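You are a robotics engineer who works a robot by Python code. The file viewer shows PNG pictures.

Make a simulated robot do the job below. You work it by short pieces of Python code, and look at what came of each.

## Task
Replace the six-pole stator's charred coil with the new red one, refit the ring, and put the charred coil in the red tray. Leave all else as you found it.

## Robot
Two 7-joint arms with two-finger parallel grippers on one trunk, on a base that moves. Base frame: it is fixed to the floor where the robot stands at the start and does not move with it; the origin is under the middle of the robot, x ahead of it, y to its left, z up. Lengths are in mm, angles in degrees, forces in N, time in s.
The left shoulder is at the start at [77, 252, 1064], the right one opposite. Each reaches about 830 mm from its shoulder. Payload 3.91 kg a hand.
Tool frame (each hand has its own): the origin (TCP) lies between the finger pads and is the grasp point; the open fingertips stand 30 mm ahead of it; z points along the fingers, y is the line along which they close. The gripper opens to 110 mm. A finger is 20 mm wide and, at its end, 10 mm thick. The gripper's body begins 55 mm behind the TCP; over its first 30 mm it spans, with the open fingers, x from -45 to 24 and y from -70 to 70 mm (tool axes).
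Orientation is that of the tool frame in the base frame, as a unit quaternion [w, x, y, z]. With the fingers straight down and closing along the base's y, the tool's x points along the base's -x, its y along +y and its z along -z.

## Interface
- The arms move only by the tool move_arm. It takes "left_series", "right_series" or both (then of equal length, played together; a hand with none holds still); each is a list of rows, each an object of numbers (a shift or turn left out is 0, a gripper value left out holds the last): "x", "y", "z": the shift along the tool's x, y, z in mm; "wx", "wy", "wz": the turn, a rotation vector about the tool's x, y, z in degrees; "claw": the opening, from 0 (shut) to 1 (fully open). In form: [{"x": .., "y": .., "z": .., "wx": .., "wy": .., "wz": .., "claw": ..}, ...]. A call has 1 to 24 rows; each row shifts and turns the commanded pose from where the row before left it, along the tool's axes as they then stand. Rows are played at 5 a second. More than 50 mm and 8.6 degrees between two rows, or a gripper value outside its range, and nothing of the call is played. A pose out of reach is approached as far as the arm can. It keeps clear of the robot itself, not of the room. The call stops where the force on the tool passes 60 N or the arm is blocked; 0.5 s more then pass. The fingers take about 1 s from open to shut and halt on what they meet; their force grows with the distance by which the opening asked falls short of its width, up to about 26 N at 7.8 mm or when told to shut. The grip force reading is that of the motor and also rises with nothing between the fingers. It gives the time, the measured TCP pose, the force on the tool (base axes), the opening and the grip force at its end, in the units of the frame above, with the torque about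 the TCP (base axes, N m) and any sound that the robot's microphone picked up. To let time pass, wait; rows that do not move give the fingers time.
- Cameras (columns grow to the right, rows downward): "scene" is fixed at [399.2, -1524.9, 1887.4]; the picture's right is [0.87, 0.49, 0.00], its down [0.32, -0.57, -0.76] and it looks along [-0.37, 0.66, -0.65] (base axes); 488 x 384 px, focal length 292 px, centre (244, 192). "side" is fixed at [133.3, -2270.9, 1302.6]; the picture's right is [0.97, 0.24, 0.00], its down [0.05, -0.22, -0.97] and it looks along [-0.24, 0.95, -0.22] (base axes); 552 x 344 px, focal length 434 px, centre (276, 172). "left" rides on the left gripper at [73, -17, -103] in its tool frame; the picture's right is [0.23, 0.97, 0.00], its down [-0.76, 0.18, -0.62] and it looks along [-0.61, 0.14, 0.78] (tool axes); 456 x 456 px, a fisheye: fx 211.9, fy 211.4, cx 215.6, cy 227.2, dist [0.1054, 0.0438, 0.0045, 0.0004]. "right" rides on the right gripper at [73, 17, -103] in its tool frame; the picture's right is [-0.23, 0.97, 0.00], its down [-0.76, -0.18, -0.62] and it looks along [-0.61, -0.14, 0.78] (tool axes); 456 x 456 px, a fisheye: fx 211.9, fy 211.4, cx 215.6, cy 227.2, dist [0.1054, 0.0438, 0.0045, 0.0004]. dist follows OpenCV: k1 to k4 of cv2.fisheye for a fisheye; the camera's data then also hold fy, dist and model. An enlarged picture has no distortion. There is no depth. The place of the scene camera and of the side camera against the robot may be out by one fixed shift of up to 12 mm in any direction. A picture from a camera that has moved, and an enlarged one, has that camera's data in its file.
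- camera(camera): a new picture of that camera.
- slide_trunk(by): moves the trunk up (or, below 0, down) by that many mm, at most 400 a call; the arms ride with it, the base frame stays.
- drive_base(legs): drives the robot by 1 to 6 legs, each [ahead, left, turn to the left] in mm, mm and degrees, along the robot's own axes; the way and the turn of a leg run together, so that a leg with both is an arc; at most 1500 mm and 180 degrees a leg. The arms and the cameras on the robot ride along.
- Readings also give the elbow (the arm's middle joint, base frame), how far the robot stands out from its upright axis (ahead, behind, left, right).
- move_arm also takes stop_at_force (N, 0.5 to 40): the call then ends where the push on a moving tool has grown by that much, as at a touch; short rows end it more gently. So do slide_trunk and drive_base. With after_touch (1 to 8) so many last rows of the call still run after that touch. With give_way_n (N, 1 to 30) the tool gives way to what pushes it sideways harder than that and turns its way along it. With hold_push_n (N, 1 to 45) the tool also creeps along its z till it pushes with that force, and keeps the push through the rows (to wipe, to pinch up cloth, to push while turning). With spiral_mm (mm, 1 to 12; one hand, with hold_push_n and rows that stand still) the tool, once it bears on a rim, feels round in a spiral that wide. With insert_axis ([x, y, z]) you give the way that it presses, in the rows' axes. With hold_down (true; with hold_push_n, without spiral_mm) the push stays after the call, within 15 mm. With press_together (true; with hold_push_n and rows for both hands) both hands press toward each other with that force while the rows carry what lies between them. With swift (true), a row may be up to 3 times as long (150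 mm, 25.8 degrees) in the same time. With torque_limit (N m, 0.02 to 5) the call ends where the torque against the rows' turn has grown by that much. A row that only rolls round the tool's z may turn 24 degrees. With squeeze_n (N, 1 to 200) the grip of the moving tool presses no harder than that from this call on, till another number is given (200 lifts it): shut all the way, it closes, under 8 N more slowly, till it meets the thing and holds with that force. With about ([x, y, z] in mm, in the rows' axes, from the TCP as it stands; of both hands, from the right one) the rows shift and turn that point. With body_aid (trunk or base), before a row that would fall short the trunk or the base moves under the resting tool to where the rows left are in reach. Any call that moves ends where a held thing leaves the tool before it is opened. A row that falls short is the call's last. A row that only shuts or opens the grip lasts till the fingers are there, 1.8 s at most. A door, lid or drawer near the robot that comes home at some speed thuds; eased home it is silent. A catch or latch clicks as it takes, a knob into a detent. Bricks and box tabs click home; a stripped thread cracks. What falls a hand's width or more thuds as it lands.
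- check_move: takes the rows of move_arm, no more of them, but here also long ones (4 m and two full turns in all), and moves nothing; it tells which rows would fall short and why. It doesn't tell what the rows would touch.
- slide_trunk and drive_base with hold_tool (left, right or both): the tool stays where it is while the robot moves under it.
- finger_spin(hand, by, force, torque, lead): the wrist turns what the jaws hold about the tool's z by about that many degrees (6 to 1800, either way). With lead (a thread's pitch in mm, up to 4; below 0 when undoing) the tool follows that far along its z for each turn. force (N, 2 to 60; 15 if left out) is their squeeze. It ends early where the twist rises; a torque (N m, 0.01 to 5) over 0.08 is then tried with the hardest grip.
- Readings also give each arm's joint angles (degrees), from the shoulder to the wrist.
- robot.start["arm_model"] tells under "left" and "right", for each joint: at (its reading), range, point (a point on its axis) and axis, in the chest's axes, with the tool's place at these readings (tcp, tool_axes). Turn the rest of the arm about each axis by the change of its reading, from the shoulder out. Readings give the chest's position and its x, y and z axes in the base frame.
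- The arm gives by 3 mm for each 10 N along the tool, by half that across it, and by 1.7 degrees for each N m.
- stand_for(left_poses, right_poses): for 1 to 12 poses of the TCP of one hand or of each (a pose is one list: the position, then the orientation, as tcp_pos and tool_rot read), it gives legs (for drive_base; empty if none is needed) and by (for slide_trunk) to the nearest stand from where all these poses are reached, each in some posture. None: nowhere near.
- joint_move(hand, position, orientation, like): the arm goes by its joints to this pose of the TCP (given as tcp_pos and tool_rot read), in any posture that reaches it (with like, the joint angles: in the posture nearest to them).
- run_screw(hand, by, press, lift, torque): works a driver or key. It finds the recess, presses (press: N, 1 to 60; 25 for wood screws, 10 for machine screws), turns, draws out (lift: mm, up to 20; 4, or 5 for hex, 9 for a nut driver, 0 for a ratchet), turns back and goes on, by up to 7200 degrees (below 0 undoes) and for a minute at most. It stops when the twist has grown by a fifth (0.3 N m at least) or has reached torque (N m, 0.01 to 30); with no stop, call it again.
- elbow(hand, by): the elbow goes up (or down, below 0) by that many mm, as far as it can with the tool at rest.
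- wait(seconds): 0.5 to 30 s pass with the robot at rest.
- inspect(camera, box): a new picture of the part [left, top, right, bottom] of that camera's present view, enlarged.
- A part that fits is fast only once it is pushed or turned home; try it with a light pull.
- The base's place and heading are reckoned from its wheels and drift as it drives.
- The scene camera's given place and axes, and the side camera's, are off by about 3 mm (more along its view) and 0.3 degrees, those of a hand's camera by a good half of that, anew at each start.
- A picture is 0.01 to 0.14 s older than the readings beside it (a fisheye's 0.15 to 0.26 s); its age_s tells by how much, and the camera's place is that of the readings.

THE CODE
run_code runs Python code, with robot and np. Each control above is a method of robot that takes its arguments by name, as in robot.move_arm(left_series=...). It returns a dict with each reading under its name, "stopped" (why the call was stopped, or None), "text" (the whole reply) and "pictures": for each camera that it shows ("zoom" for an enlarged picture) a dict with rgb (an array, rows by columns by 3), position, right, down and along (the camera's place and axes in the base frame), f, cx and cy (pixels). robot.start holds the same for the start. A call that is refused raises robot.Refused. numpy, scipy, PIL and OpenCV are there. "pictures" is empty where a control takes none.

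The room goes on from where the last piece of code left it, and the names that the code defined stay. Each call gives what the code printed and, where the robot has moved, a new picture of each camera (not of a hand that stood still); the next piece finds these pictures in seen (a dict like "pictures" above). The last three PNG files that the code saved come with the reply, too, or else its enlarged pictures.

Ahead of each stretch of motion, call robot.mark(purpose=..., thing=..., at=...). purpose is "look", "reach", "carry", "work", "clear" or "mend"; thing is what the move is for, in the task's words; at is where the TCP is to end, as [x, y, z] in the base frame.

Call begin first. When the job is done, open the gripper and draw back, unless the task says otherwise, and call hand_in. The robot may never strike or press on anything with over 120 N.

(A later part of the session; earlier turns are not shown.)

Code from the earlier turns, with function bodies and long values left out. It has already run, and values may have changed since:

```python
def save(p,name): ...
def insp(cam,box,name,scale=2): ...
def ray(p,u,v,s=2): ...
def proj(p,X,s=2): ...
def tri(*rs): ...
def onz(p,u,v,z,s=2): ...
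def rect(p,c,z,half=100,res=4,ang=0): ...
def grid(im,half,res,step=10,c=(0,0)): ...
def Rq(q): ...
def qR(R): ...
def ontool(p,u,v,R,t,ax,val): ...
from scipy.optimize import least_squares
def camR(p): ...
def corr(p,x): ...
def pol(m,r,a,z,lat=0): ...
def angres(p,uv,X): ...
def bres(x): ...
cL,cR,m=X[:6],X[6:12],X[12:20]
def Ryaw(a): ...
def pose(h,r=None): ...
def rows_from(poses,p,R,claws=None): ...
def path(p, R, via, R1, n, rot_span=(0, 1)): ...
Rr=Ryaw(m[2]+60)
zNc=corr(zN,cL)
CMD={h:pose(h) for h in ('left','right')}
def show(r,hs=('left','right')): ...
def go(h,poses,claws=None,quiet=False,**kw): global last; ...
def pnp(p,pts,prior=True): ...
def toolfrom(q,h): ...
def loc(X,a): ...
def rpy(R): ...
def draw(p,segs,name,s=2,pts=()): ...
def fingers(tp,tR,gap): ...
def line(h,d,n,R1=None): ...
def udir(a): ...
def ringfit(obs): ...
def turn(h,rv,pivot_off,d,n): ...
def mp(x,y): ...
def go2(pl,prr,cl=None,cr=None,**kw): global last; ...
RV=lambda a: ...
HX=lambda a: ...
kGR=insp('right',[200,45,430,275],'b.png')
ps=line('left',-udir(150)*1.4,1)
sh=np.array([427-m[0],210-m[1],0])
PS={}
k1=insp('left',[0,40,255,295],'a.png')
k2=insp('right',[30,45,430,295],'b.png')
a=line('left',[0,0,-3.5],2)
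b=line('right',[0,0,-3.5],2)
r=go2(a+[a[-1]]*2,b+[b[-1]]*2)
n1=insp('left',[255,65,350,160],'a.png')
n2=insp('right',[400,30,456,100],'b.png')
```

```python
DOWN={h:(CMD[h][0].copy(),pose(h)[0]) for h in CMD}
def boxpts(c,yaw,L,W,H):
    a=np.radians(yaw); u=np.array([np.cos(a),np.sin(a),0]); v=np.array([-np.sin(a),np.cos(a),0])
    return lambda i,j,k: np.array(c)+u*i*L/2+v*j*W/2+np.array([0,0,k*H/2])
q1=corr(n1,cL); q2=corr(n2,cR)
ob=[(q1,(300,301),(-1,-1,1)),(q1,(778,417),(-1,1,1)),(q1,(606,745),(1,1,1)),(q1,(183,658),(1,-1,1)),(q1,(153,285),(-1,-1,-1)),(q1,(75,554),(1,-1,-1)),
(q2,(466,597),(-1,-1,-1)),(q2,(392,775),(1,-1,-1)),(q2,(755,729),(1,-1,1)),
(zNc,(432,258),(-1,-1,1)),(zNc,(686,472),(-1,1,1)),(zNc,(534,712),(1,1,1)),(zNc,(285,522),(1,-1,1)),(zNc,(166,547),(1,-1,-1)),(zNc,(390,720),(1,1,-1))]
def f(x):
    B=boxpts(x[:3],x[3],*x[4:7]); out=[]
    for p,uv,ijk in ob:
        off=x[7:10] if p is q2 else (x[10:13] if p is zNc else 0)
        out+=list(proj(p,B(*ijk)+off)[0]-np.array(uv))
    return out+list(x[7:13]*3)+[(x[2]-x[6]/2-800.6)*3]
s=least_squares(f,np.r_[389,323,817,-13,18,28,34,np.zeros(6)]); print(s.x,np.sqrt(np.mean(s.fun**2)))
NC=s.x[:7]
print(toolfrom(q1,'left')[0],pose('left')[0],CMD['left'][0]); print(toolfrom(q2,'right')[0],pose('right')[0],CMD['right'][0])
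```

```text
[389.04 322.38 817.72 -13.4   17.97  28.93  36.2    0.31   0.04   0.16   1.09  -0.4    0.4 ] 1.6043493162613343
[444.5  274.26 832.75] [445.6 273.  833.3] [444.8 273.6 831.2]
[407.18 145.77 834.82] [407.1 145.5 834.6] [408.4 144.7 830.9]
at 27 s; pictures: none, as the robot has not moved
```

```python
Rc=Ryaw(m[2]); Rn=Ryaw(NC[3])
pc=pol(m,46,0,897); pn=np.r_[NC[:2],880]+Rn[:,0]*2.0
pL_,pR_=CMD['left'][0],CMD['right'][0]
psl=[CMD['left']]*2+path(pL_,Rr,[pL_+[0,0,60],pn+[0,0,25],pn],Rn,10,(0.2,1))
psr=[CMD['right']]*2+path(pR_,Rr,[pR_+[0,0,70],pR_+[0,0,100],pc+[0,0,40],pc],Rc,14,(0.22,1))
psl+=[psl[-1]]*(len(psr)-len(psl))
for (a,_),(b,Rb) in zip(psl,psr): print(a,b,rpy(Rb)[2].round(0),np.linalg.norm(a-b).round(0),np.linalg.norm(b[:2]-m[:2]).round(0))
cl=[24/110,None,None,None,None,40/110]+[None]*10
print(robot.check_move(left_series=rows_from(psl,*CMD['left'],cl),right_series=rows_from(psr,*CMD['right'],cl))['text'])
robot.mark(purpose='reach',thing='charred coil',at=list(pol(m,46,0,863)))
r=go2(psl,psr,cl,cl)
k1=insp('right',[110,50,310,250],'a.png')
k2=insp('left',[150,130,280,260],'b.png')
```

```text
[444.8 273.6 831.2] [408.4 144.7 830.9] -16.0 134.0 111.0
[444.8 273.6 831.2] [408.4 144.7 830.9] -16.0 134.0 111.0
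[444.63 273.75 836.76] [408.41 144.69 837.94] -16.0 134.0 111.0
[443.21 274.96 847.72] [408.62 144.5  852.02] -16.0 135.0 111.0
[439.28 278.31 860.6 ] [409.93 143.32 869.52] -16.0 138.0 109.0
[433.1  283.58 871.86] [413.74 139.87 886.3 ] -19.0 146.0 104.0
[425.12 290.4  880.94] [421.26 133.07 900.59] -25.0 159.0 94.0
[415.83 298.33 887.54] [431.84 123.51 910.79] -32.0 177.0 81.0
[405.66 307.   891.31] [443.97 112.54 917.25] -38.0 200.0 65.0
[395.14 315.98 891.1 ] [456.73 101.   920.9 ] -44.0 226.0 50.0
[388.17 321.93 885.31] [469.74  89.24 922.36] -50.0 249.0 36.0
[387.1  322.85 880.  ] [482.78  77.45 921.84] -56.0 267.0 27.0
[387.1  322.85 880.  ] [495.67  65.8  919.1 ] -63.0 282.0 28.0
[387.1  322.85 880.  ] [507.91  54.73 913.11] -69.0 296.0 37.0
[387.1  322.85 880.  ] [515.53  47.84 903.75] -74.0 304.0 45.0
[387.1  322.85 880.  ] [516.81  46.68 897.  ] -76.0 306.0 46.0
every row is in reach
t 32.0 stopped: None
left [387.7 322.9 880.7] rpy [ -0.13   0.1  -13.33] zaxis [ -0.13  -0.1  -57.3 ] F [-0.6, -0.2, 0.1] M [0.02, 0.01, 0.0] gap 40.2 0.2 q [111.0, 73.9, -78.2, 131.1, -91.1, 93.0, -136.5]
right [519.   46.8 895.8] rpy [ -0.54  -0.43 -76.35] zaxis [ -0.43  -0.54 -57.3 ] F [0.2, 0.1, -0.6] M [0.02, 0.01, 0.02] gap 40.2 0.1 q [123.7, 2.9, -89.8, 77.6, -87.9, 91.3, -29.0]
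[]
at 32 s; pictures: scene, right, left, side, a.png, b.png
```

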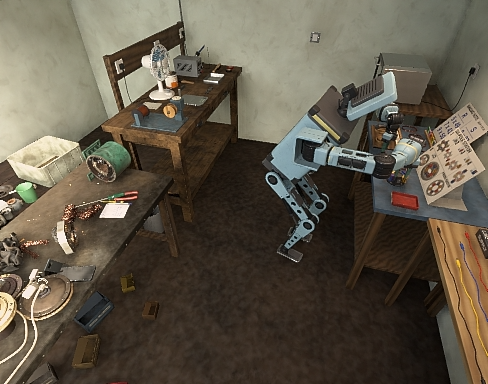

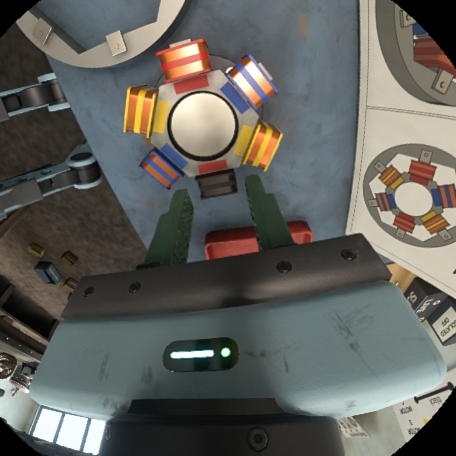

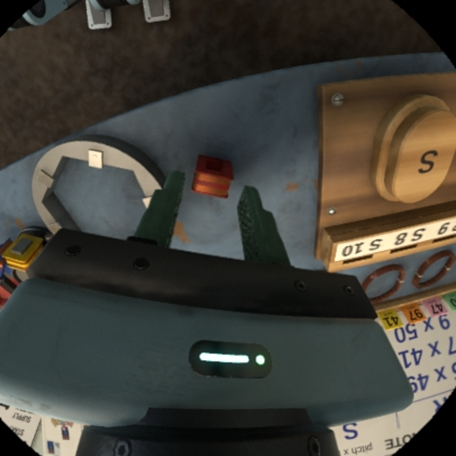

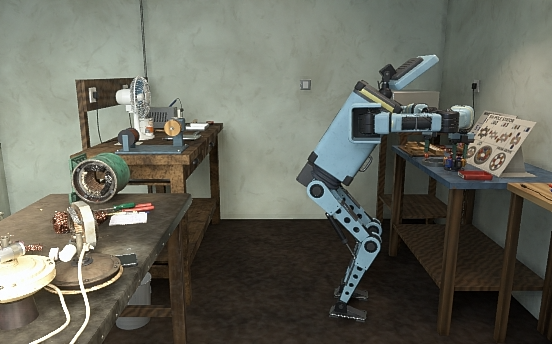

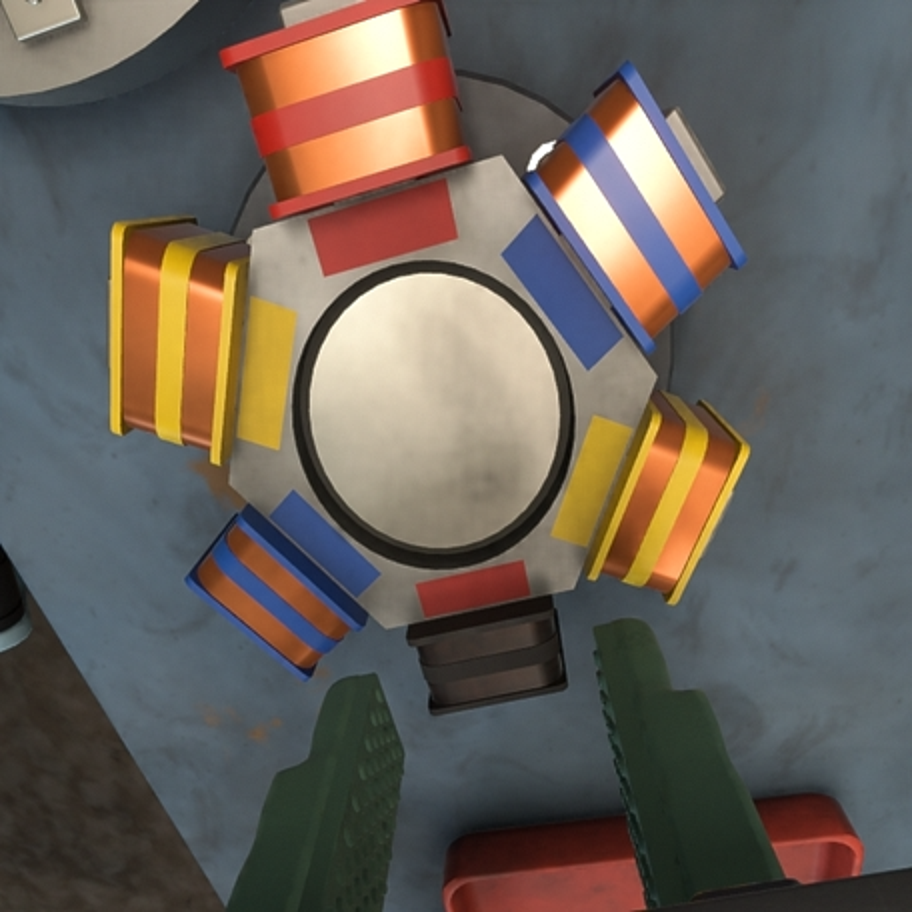

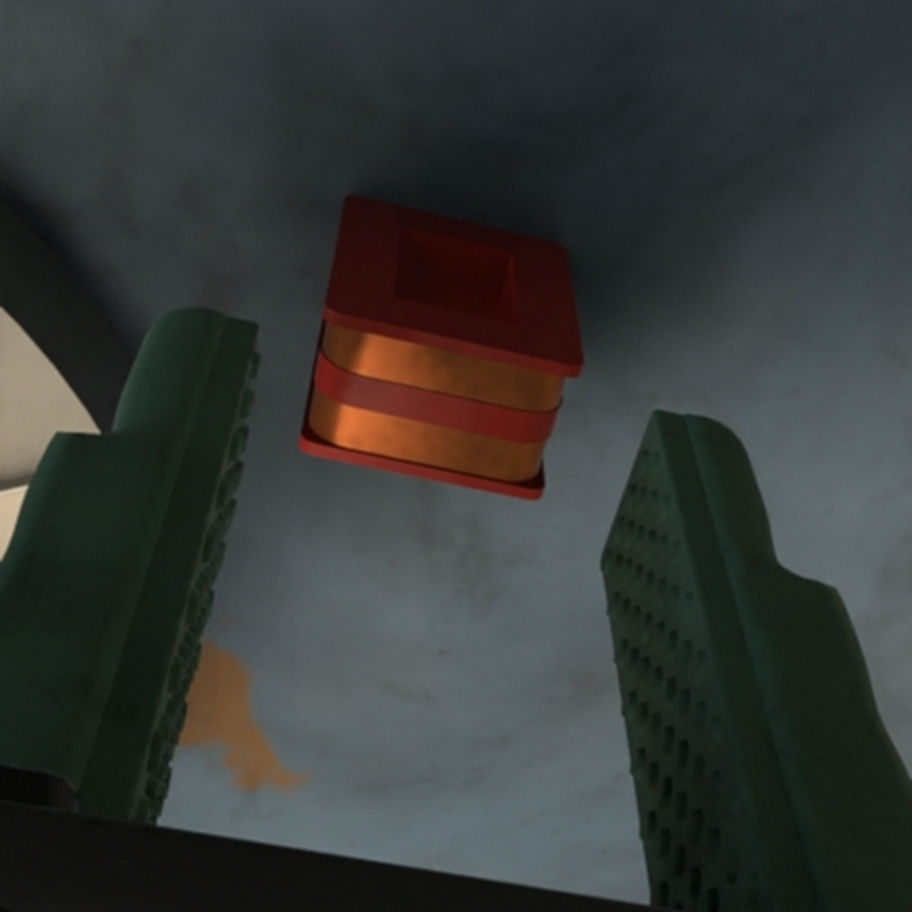

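```python
x2=pnp(kGR,[((384,289),RV(-120)),((688,420),RV(180)),((570,706),RV(120)),((80,560),RV(-60)),((174,390),HX(-90)),((584,281),HX(-150)),((64,688),HX(-30))])
qq=corr(kGR,x2)
for a,uvs in {-120:[(297,531),(411,506)],180:[(441,514),(475,591),(512,573),(476,490)],120:[(470,621),(409,698)],60:[(289,727),(378,713)],0:[(220,670),(264,722)],-60:[(264,554),(218,642)]}.items():
    print(a,[loc(onz(qq,*uv,m[3]-0.3),a)[:2] for uv in uvs])
PU,PV=25.9,10.75
PT=lambda a,sg: pol(m,PU,a,m[3],sg*PV)
x=pnp(k1,[((416,583),PT(0,-1)),((524,561),PT(0,1)),((552,537),PT(60,-1)),((594,416),PT(60,1)),((587,369),PT(120,-1)),((502,255),PT(120,1)),((457,237),PT(180,-1)),((325,276),PT(180,1)),((296,310),PT(-120,-1)),((279,450),PT(-120,1)),((294,490),PT(-60,-1)),((381,574),PT(-60,1))])
q=corr(k1,x); tp,tR=toolfrom(q,'right'); print('tool',rpy(tR),'tip',loc(tp+tR[:,2]*30,0),'reading',loc(pose('right')[0],0))
print([loc(onz(q,*uv,m[3]+7),0) for uv in [(407,643),(557,611),(567,688),(430,716)]])
tipR=loc(tp+tR[:,2]*30,0)
# new coil in the left tool frame
q=corr(k2,cL); tpl,tRl=toolfrom(q,'left')
ob=[((347,194),(-1,-1,-1)),((566,243),(-1,1,-1)),((585,369),(-1,1,1)),((322,314),(-1,-1,1)),((299,452),(1,-1,1)),((544,501),(1,1,1))]
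def f(x):
    B=boxpts(x[:3],x[3],18,29.5,36.5); out=[]
    for uv,ijk in ob: out+=list(proj(q,B(*ijk))[0]-np.array(uv))
    return out+[(x[2]-818)*2]
s=least_squares(f,NC[:4]); print(s.x,np.sqrt(np.mean(s.fun**2)),'in tool',tRl.T@(s.x[:3]-tpl),rpy(tRl))
for uv in [(402,228),(515,253),(516,322),(394,296),(347,194),(566,243),(585,369),(322,314)]: print(ontool(q,*uv,tRl,tpl,0,(tRl.T@(s.x[:3]-tpl))[0]+9))
ncT=tRl.T@(s.x[:3]-tpl)
```

```text
pnp [-3.25 -2.8  -0.83 -0.05  0.74  0.53] rms 0.533446273718563
-120 [array([25.76, 10.52]), array([ 25.62, -11.29])]
180 [array([26.34, 10.88]), array([ 25.7 , -10.89]), array([ 32.84, -12.05]), array([32.99, 10.85])]
120 [array([26.48, 10.59]), array([ 27.3 , -11.08])]
60 [array([ 25.68, -10.71]), array([26.32, 11.16])]
0 [array([ 25.66, -10.1 ]), array([25.99, 11.  ])]
-60 [array([ 25.98, -10.91]), array([25.55, 10.49])]
pnp [-0.05 -0.68 -1.69  0.4  -0.51 -0.42] rms 0.8345991847492732
tool [ -0.79  -0.12 -76.32] tip [43.92  0.78 16.71] reading [46.41  2.16 45.42]
[array([ 34.46, -14.54,   7.  ]), array([34.31, 15.6 ,  7.  ]), array([51.29, 14.76,  7.  ]), array([ 51.67, -14.59,   7.  ])]
[389.79 322.51 818.85 -12.72] 1.6334627609217065 in tool [-2.16  0.27 60.67] [ -0.2    0.09 -13.33]
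[ 6.84 -6.98 71.73]
[ 6.84  7.79 72.1 ]
[ 6.84  7.28 50.69]
[ 6.84 -7.14 50.34]
[  6.84 -14.54  79.14]
[ 6.84 15.04 79.88]
[ 6.84 15.01 42.11]
[  6.84 -14.75  41.36]
at 32 s; pictures: none, as the robot has not moved
```

```python
p=CMD['right'][0]; dr=udir(0)*2.2-udir(90)*0.7
psr=[(p+dr+[0,0,-z],Rc) for z in (3,8,13,18,23,27,31)]
Rn2=Ryaw(NC[3]+0.4)
psl=line('left',Rn[:,1]*0.27+[0,0,-35.5],7,Rn2)
r=go2(psl,psr,stop_at_force=7)
if not r['stopped']:
    r=go2([CMD['left']]*3,[CMD['right']]*3,[0,None,None],[0,None,None])
k1=insp('right',[110,50,310,250],'a.png')
k2=insp('left',[150,130,280,260],'b.png')
k3=insp('side',[430,135,480,175],'c.png')
```

```text
t 33.8 stopped: None
left [387.6 323.6 843.9] rpy [  0.     0.   -12.97] zaxis [  0.    0.  -57.3] F [0.6, -0.5, -0.2] M [0.0, 0.02, -0.02] gap 40.2 0.0 q [106.5, 73.7, -80.5, 130.8, -96.7, 88.9, -136.1]
right [516.8  45.2 866.8] rpy [ -0.54  -0.42 -76.19] zaxis [ -0.42  -0.54 -57.3 ] F [-0.6, -0.2, 0.5] M [0.01, 0.0, 0.02] gap 40.2 0.0 q [121.0, 3.4, -91.6, 78.3, -90.1, 88.9, -28.9]
[]
t 34.8 stopped: None
left [387.6 323.5 843.9] rpy [  0.     0.   -12.97] zaxis [  0.    0.  -57.3] F [0.5, -0.8, 0.7] M [0.02, 0.02, 0.0] gap 29.0 26.3 q [106.5, 73.7, -80.5, 130.8, -96.7, 88.9, -136.1]
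right [516.8  45.2 866.8] rpy [ -0.54  -0.42 -76.19] zaxis [ -0.42  -0.54 -57.3 ] F [0.1, -0.1, 0.1] M [0.03, -0.02, 0.02] gap 29.0 26.2 q [121.0, 3.4, -91.6, 78.3, -90.1, 88.9, -28.9]
['left_mean force: [0.03, 0.12, 0.09]', 'right_mean force: [-0.16, -0.13, 0.0]']
at 35 s; pictures: scene, right, left, side, a.png, b.png, c.png
```

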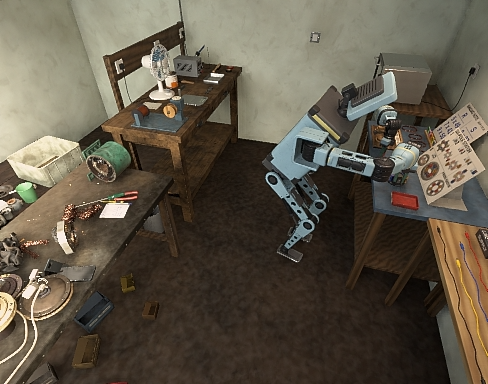

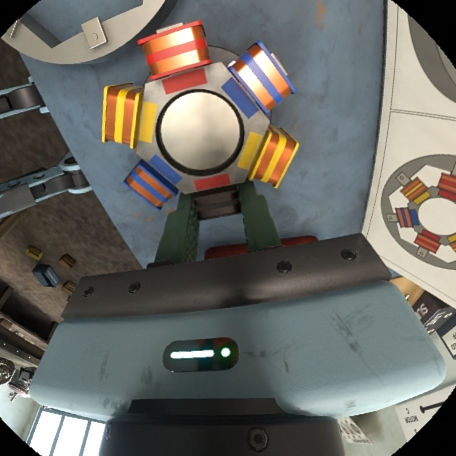

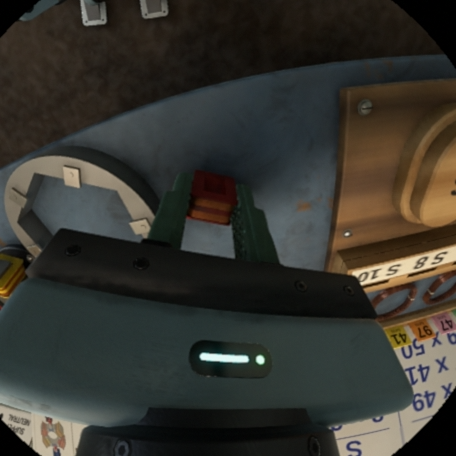

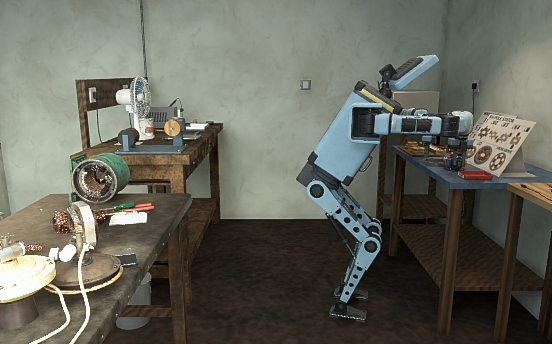

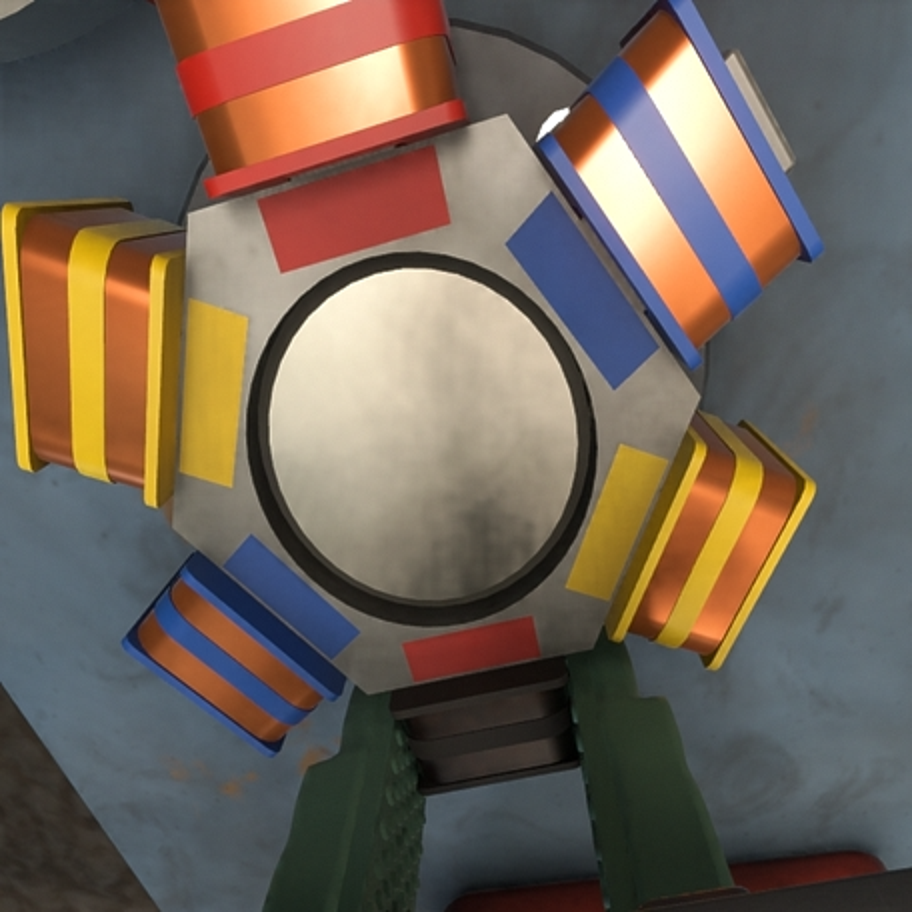

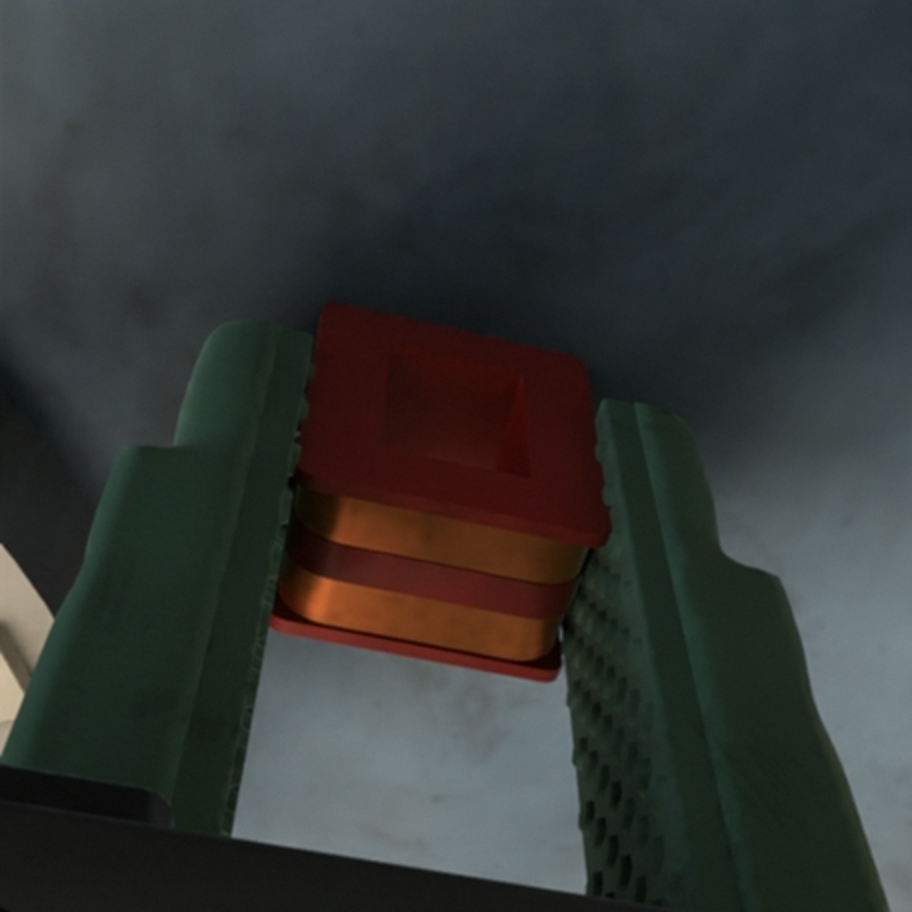

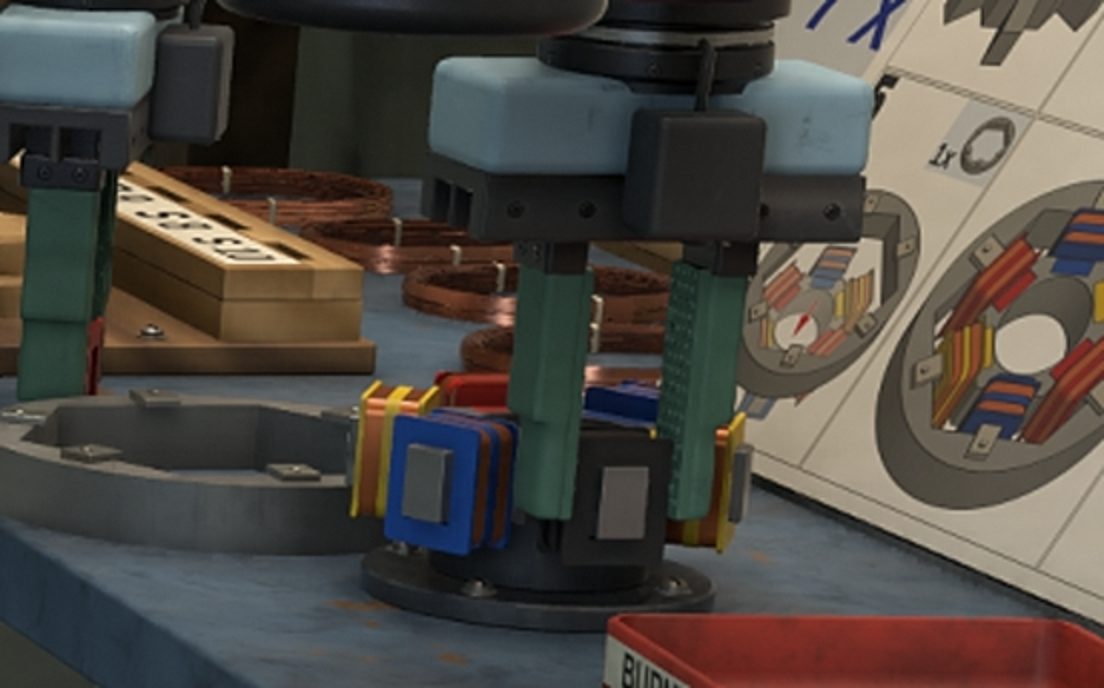

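```python
kCoilR,kCoilL,kSide0=k1,k2,k3
CH=(CMD['right'][0].copy(),pose('right')[0])
robot.mark(purpose='work',thing='charred coil',at=list(CMD['right'][0]+udir(0)*30))
p=CMD['right'][0]
r=go('right',[(p+udir(0)*u+[0,0,0.5],Rc) for u in (2,5,10,15,20,25,30)],stop_at_force=12)
print([l for l in r['text'].split('\n') if 'sound' in l or 'heard' in l or 'click' in l])
k1=insp('right',[110,50,310,250],'a.png')
k3=insp('side',[430,135,480,175],'c.png')
```

```text
t 36.6 stopped: None
right [523.8  16.6 866.5] rpy [ -0.54  -0.42 -76.19] zaxis [ -0.42  -0.54 -57.3 ] F [0.3, 0.8, 0.6] M [-0.01, 0.02, -0.04] gap 29.0 25.8 q [121.1, 7.9, -91.5, 81.4, -90.2, 88.9, -30.3]
[]
at 37 s; pictures: scene, right, side, a.png, c.png
```

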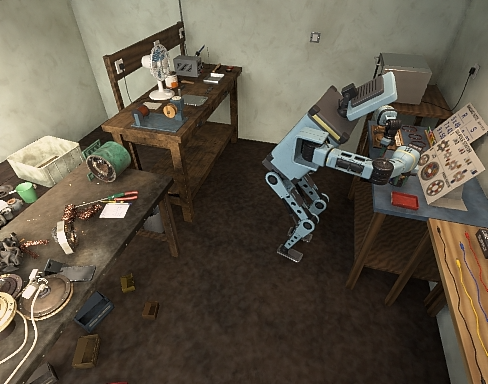

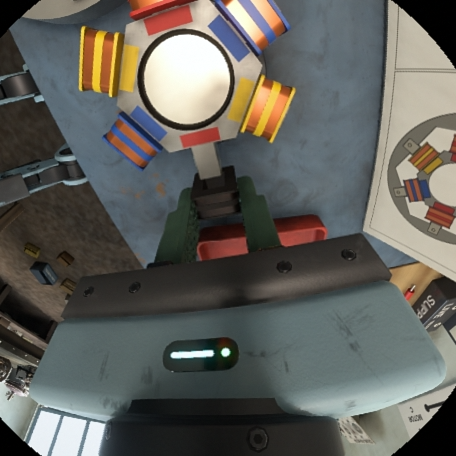

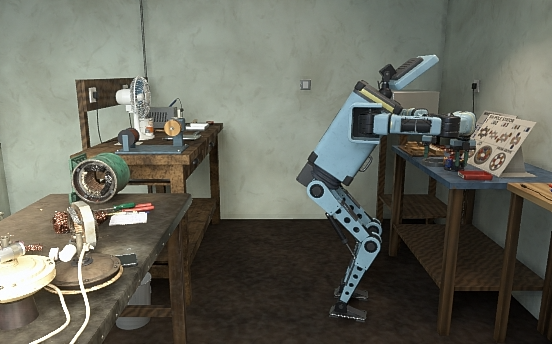

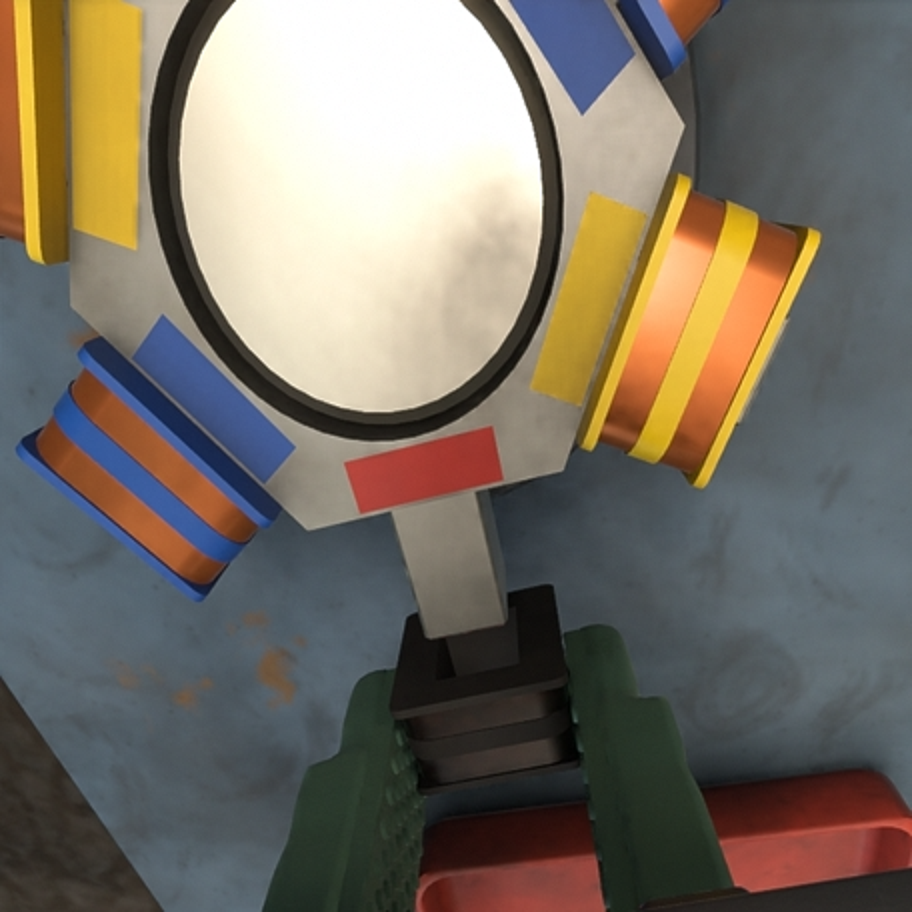

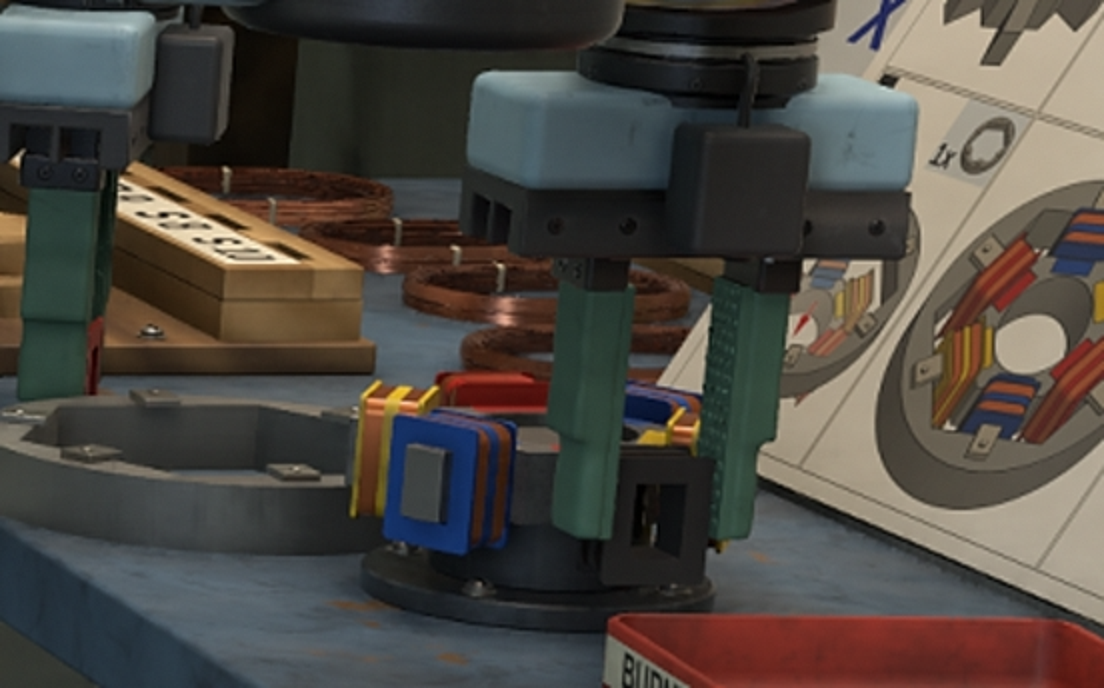

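```python
kPole=k1
pt=np.array([570,-82,857.])
robot.mark(purpose='carry',thing='charred coil',at=[570,-82,848])
p=CMD['right'][0]
r=go('right',path(p,Rc,[p+udir(0)*25+[0,0,28],pt+[0,0,38],pt],Rc,8))
if not r['stopped']:
    r=go('right',line('right',[0,0,-14],5),stop_at_force=3)
k1=insp('right',[110,110,330,290],'a.png')
k3=insp('side',[445,145,505,190],'c.png')
```

```text
t 38.7 stopped: None
right [570.7 -81.4 858.9] rpy [ -0.47  -0.51 -76.19] zaxis [ -0.33  -0.61 -57.3 ] F [-0.1, -1.4, 0.0] M [-0.03, 0.01, -0.02] gap 29.0 26.2 q [120.9, 19.8, -90.9, 81.5, -90.9, 89.2, -42.0]
t 40.3 stopped: stopped in row 5 (right hand): the force on the tool changed by as much as was asked; the commanded pose now lies on the row's line, as far along as the tool got
right [569.  -80.1 848.2] rpy [ -0.54  -0.42 -76.19] zaxis [ -0.42  -0.54 -57.3 ] F [0.2, -0.3, 0.3] M [0.01, -0.01, -0.01] gap 29.3 26.1 q [120.1, 19.7, -91.3, 81.5, -91.6, 88.4, -41.9]
at 40 s; pictures: scene, right, side, a.png, c.png
```

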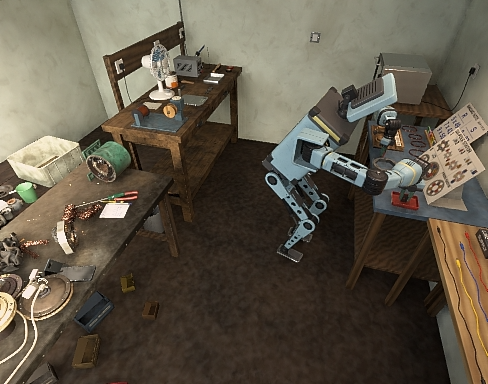

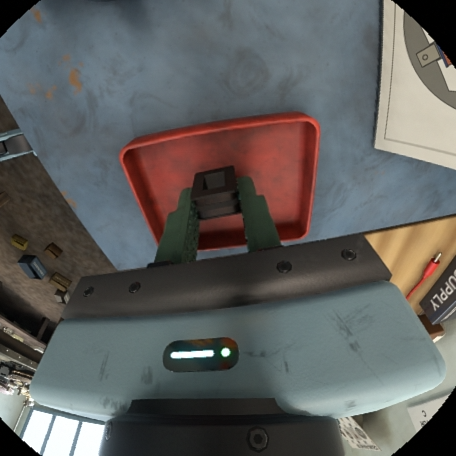

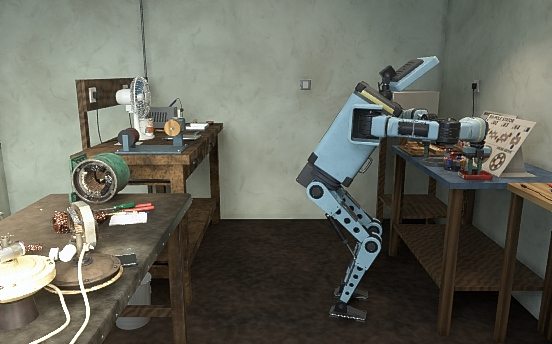

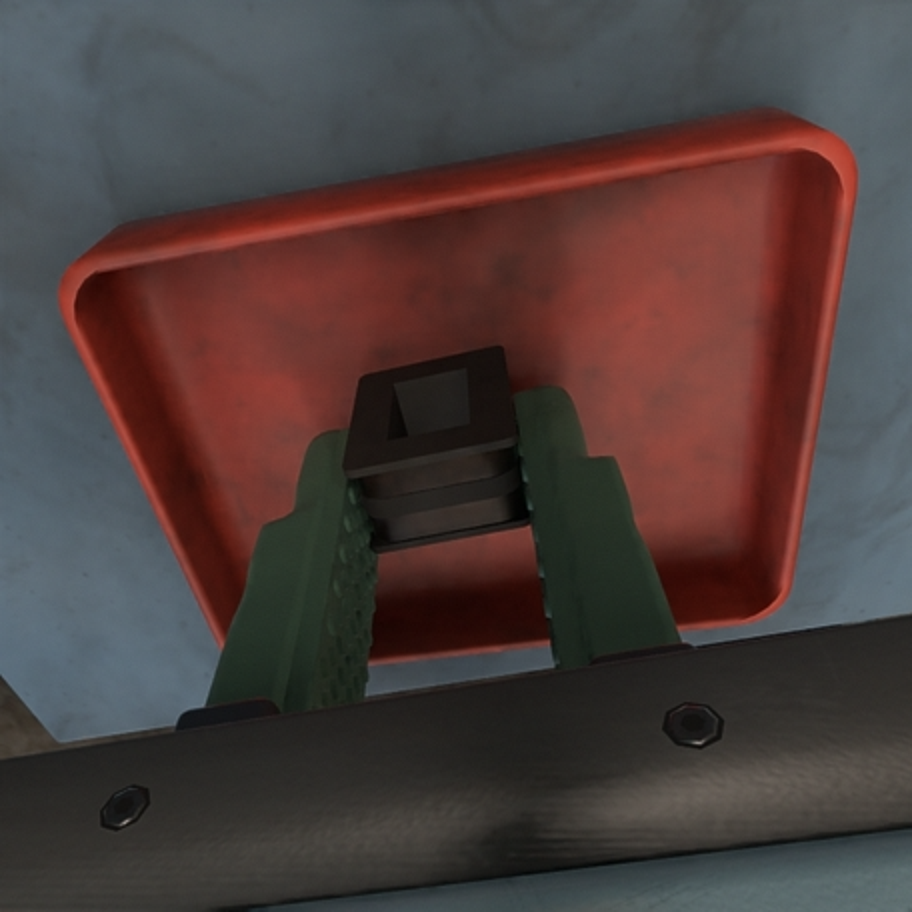

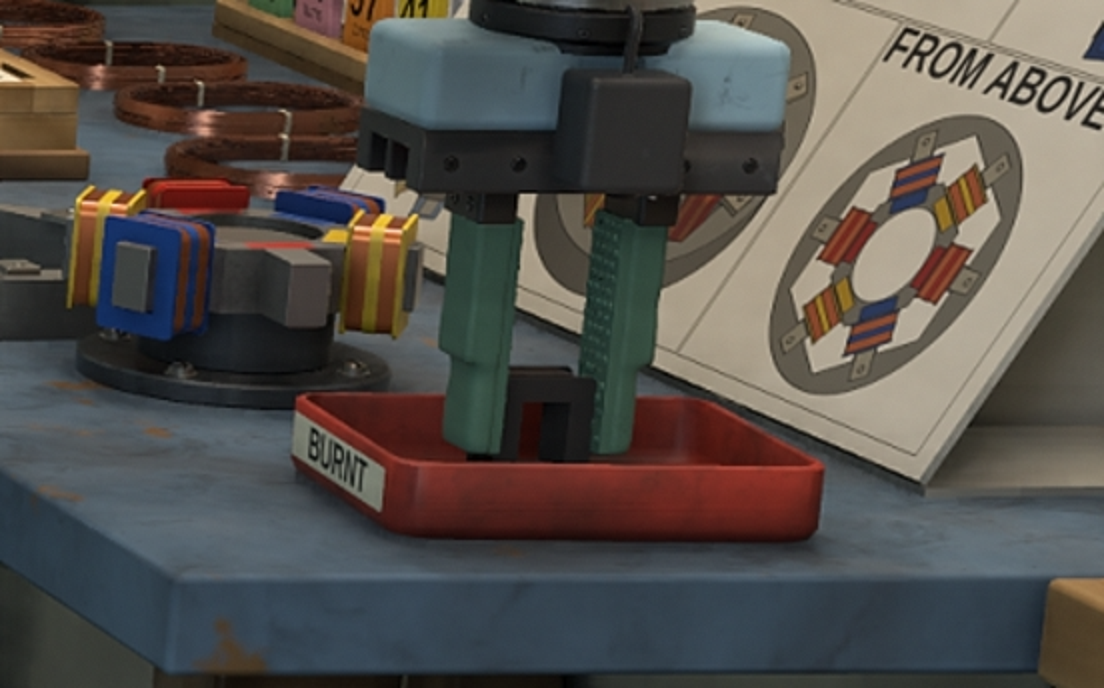

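```python
CMD['right']=(pose('right')[0],Rc)
q=corr(kCoilL,cL); tpl,tRl=toolfrom(q,'left')
for uv in [(388,349),(524,376),(530,477),(381,448),(322,300),(585,357),(613,538),(294,476)]: print(ontool(q,*uv,tRl,tpl,0,6.84))
Ri=Ryaw(m[2]+180); pi_=pol(m,75,0,865.6)
pL_,pR_=CMD['left'][0],CMD['right'][0]
pw=np.array([425,-150,945.])
psr=[CMD['right']]*2+path(pR_,Rc,[pR_+[0,0,70],pR_+[0,0,100],pw],Rr,12,(0.18,1))
psl=[CMD['left']]*2+path(pL_,CMD['left'][1],[pL_+[0,0,130],(pL_+pi_)/2+[0,0,75],pi_+udir(0)*22+[0,0,70],pi_+udir(0)*8+[0,0,85],pi_],Ri,21,(0.07,0.88))
psr+=[psr[-1]]*(len(psl)-len(psr))
for (a,Ra),(b,Rb) in zip(psl,psr): print(a,rpy(Ra)[2].round(0),loc(a,0),b,rpy(Rb)[2].round(0),np.linalg.norm(a-b).round(0))
cr=[42/110]+[None]*8+[26/110]+[None]*13
print(robot.check_move(left_series=rows_from(psl,*CMD['left']),right_series=rows_from(psr,*CMD['right'],cr))['text'])
```

```text
[ 6.84 -7.23 36.31]
[ 6.84  7.77 36.95]
[ 6.84  7.62 15.24]
[ 6.84 -6.95 14.87]
[  6.84 -15.05  44.95]
[ 6.84 15.23 45.28]
[ 6.84 15.24  7.13]
[  6.84 -14.45   6.66]
[387.16 323.11 844.5 ] -13.0 [-253.27  -60.49   -5.88] [569.  -80.1 848.2] -76.0 442.0
[387.16 323.11 844.5 ] -13.0 [-253.27  -60.49   -5.88] [569.  -80.1 848.2] -76.0 442.0
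[387.3  322.79 853.5 ] -13.0 [-252.93  -60.43    3.12] [568.99 -80.11 856.86] -76.0 442.0
[388.58 319.94 871.21] -13.0 [-249.85  -59.87   20.82] [568.65 -80.27 874.18] -76.0 439.0
[392.51 311.11 891.43] -7.0 [-240.34  -58.14   41.04] [566.3  -81.41 895.64] -74.0 429.0
[398.94 296.6  907.26] 1.0 [-224.72  -55.32   56.88] [558.58 -85.16 915.36] -67.0 414.0
[406.88 278.66 918.2 ] 8.0 [-205.41  -51.86   67.82] [543.87 -92.3  929.27] -60.0 396.0
[415.48 259.17 925.47] 16.0 [-184.44  -48.12   75.08] [ 525.74 -101.1   937.06] -53.0 377.0
[424.34 239.05 930.28] 23.0 [-162.79  -44.27   79.9 ] [ 506.66 -110.36  941.33] -46.0 359.0
[433.31 218.64 933.46] 30.0 [-140.84  -40.39   83.08] [ 487.3  -119.76  943.67] -39.0 343.0
[442.33 198.12 935.52] 38.0 [-118.76  -36.49   85.13] [ 467.85 -129.2   944.83] -32.0 328.0
[451.36 177.53 936.76] 45.0 [-96.62 -32.59  86.38] [ 448.37 -138.65  945.22] -25.0 316.0
[460.41 156.92 937.4 ] 53.0 [-74.46 -28.69  87.02] [ 432.79 -146.22  945.14] -19.0 304.0
[469.46 136.3  937.55] 60.0 [-52.28 -24.78  87.17] [ 425. -150.  945.] -16.0 290.0
[478.51 115.68 937.26] 68.0 [-30.11 -20.86  86.88] [ 425. -150.  945.] -16.0 271.0
[487.58  95.09 936.52] 75.0 [ -7.95 -16.93  86.13] [ 425. -150.  945.] -16.0 253.0
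[496.66  74.53 935.17] 82.0 [ 14.18 -12.97  84.78] [ 425. -150.  945.] -16.0 236.0
[505.77  54.08 932.76] 90.0 [36.2  -8.97 82.38] [ 425. -150.  945.] -16.0 220.0
[514.81  34.09 927.84] 97.0 [57.76 -4.92 77.45] [ 425. -150.  945.] -16.0 206.0
[522.37  18.34 914.57] 104.0 [74.86 -1.31 64.19] [ 425. -150.  945.] -16.0 197.0
[524.16  16.01 892.5 ] 104.0 [77.55 -0.12 42.12] [ 425. -150.  945.] -16.0 200.0
[523.88  17.64 874.56] 104.0 [75.9  -0.   24.18] [ 425. -150.  945.] -16.0 207.0
[523.68  18.51 865.6 ] 104.0 [75.   -0.   15.22] [ 425. -150.  945.] -16.0 211.0
every row is in reach
at 40 s; pictures: scene, side
```

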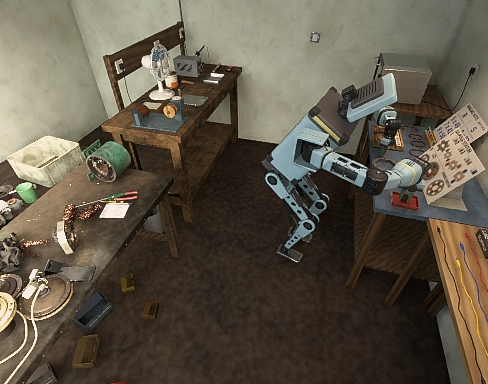

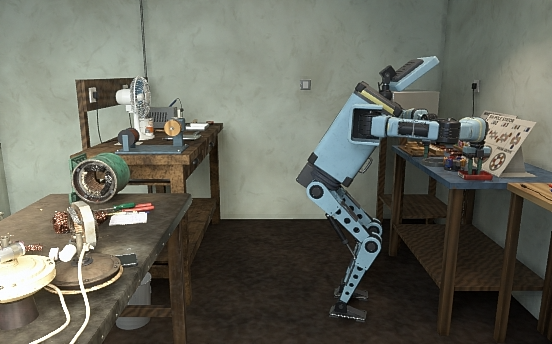

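```python
robot.mark(purpose='clear',thing='charred coil',at=list(pw))
r=go('right',psr[:1],[42/110],quiet=True)
robot.mark(purpose='carry',thing='new red coil',at=list(pol(m,45.4,0,866)))
r=go2(psl[2:],psr[2:],None,cr[2:])
k1=insp('left',[140,140,280,280],'a.png')
k2=insp('right',[330,100,456,226],'b.png')
k3=insp('side',[435,140,485,180],'c.png')
```

```text
t 45.4 stopped: None
left [524.   17.4 863.6] rpy [ -0.32   0.04 103.65] zaxis [  0.32   0.04 -57.3 ] F [-0.6, 0.2, 0.8] M [-0.02, 0.01, -0.01] gap 29.0 26.3 q [117.6, 13.8, -85.5, 87.4, -94.8, 93.2, -2.9]
right [ 425.5 -150.4  945.2] rpy [ -0.55  -0.2  -16.68] zaxis [  0.03  -0.58 -57.3 ] F [-0.5, 0.6, -0.4] M [-0.01, 0.02, 0.02] gap 26.2 0.1 q [126.8, 40.1, -82.0, 120.3, -81.5, 98.2, -82.3]
[]
at 45 s; pictures: scene, right, left, side, a.png, b.png, c.png
```

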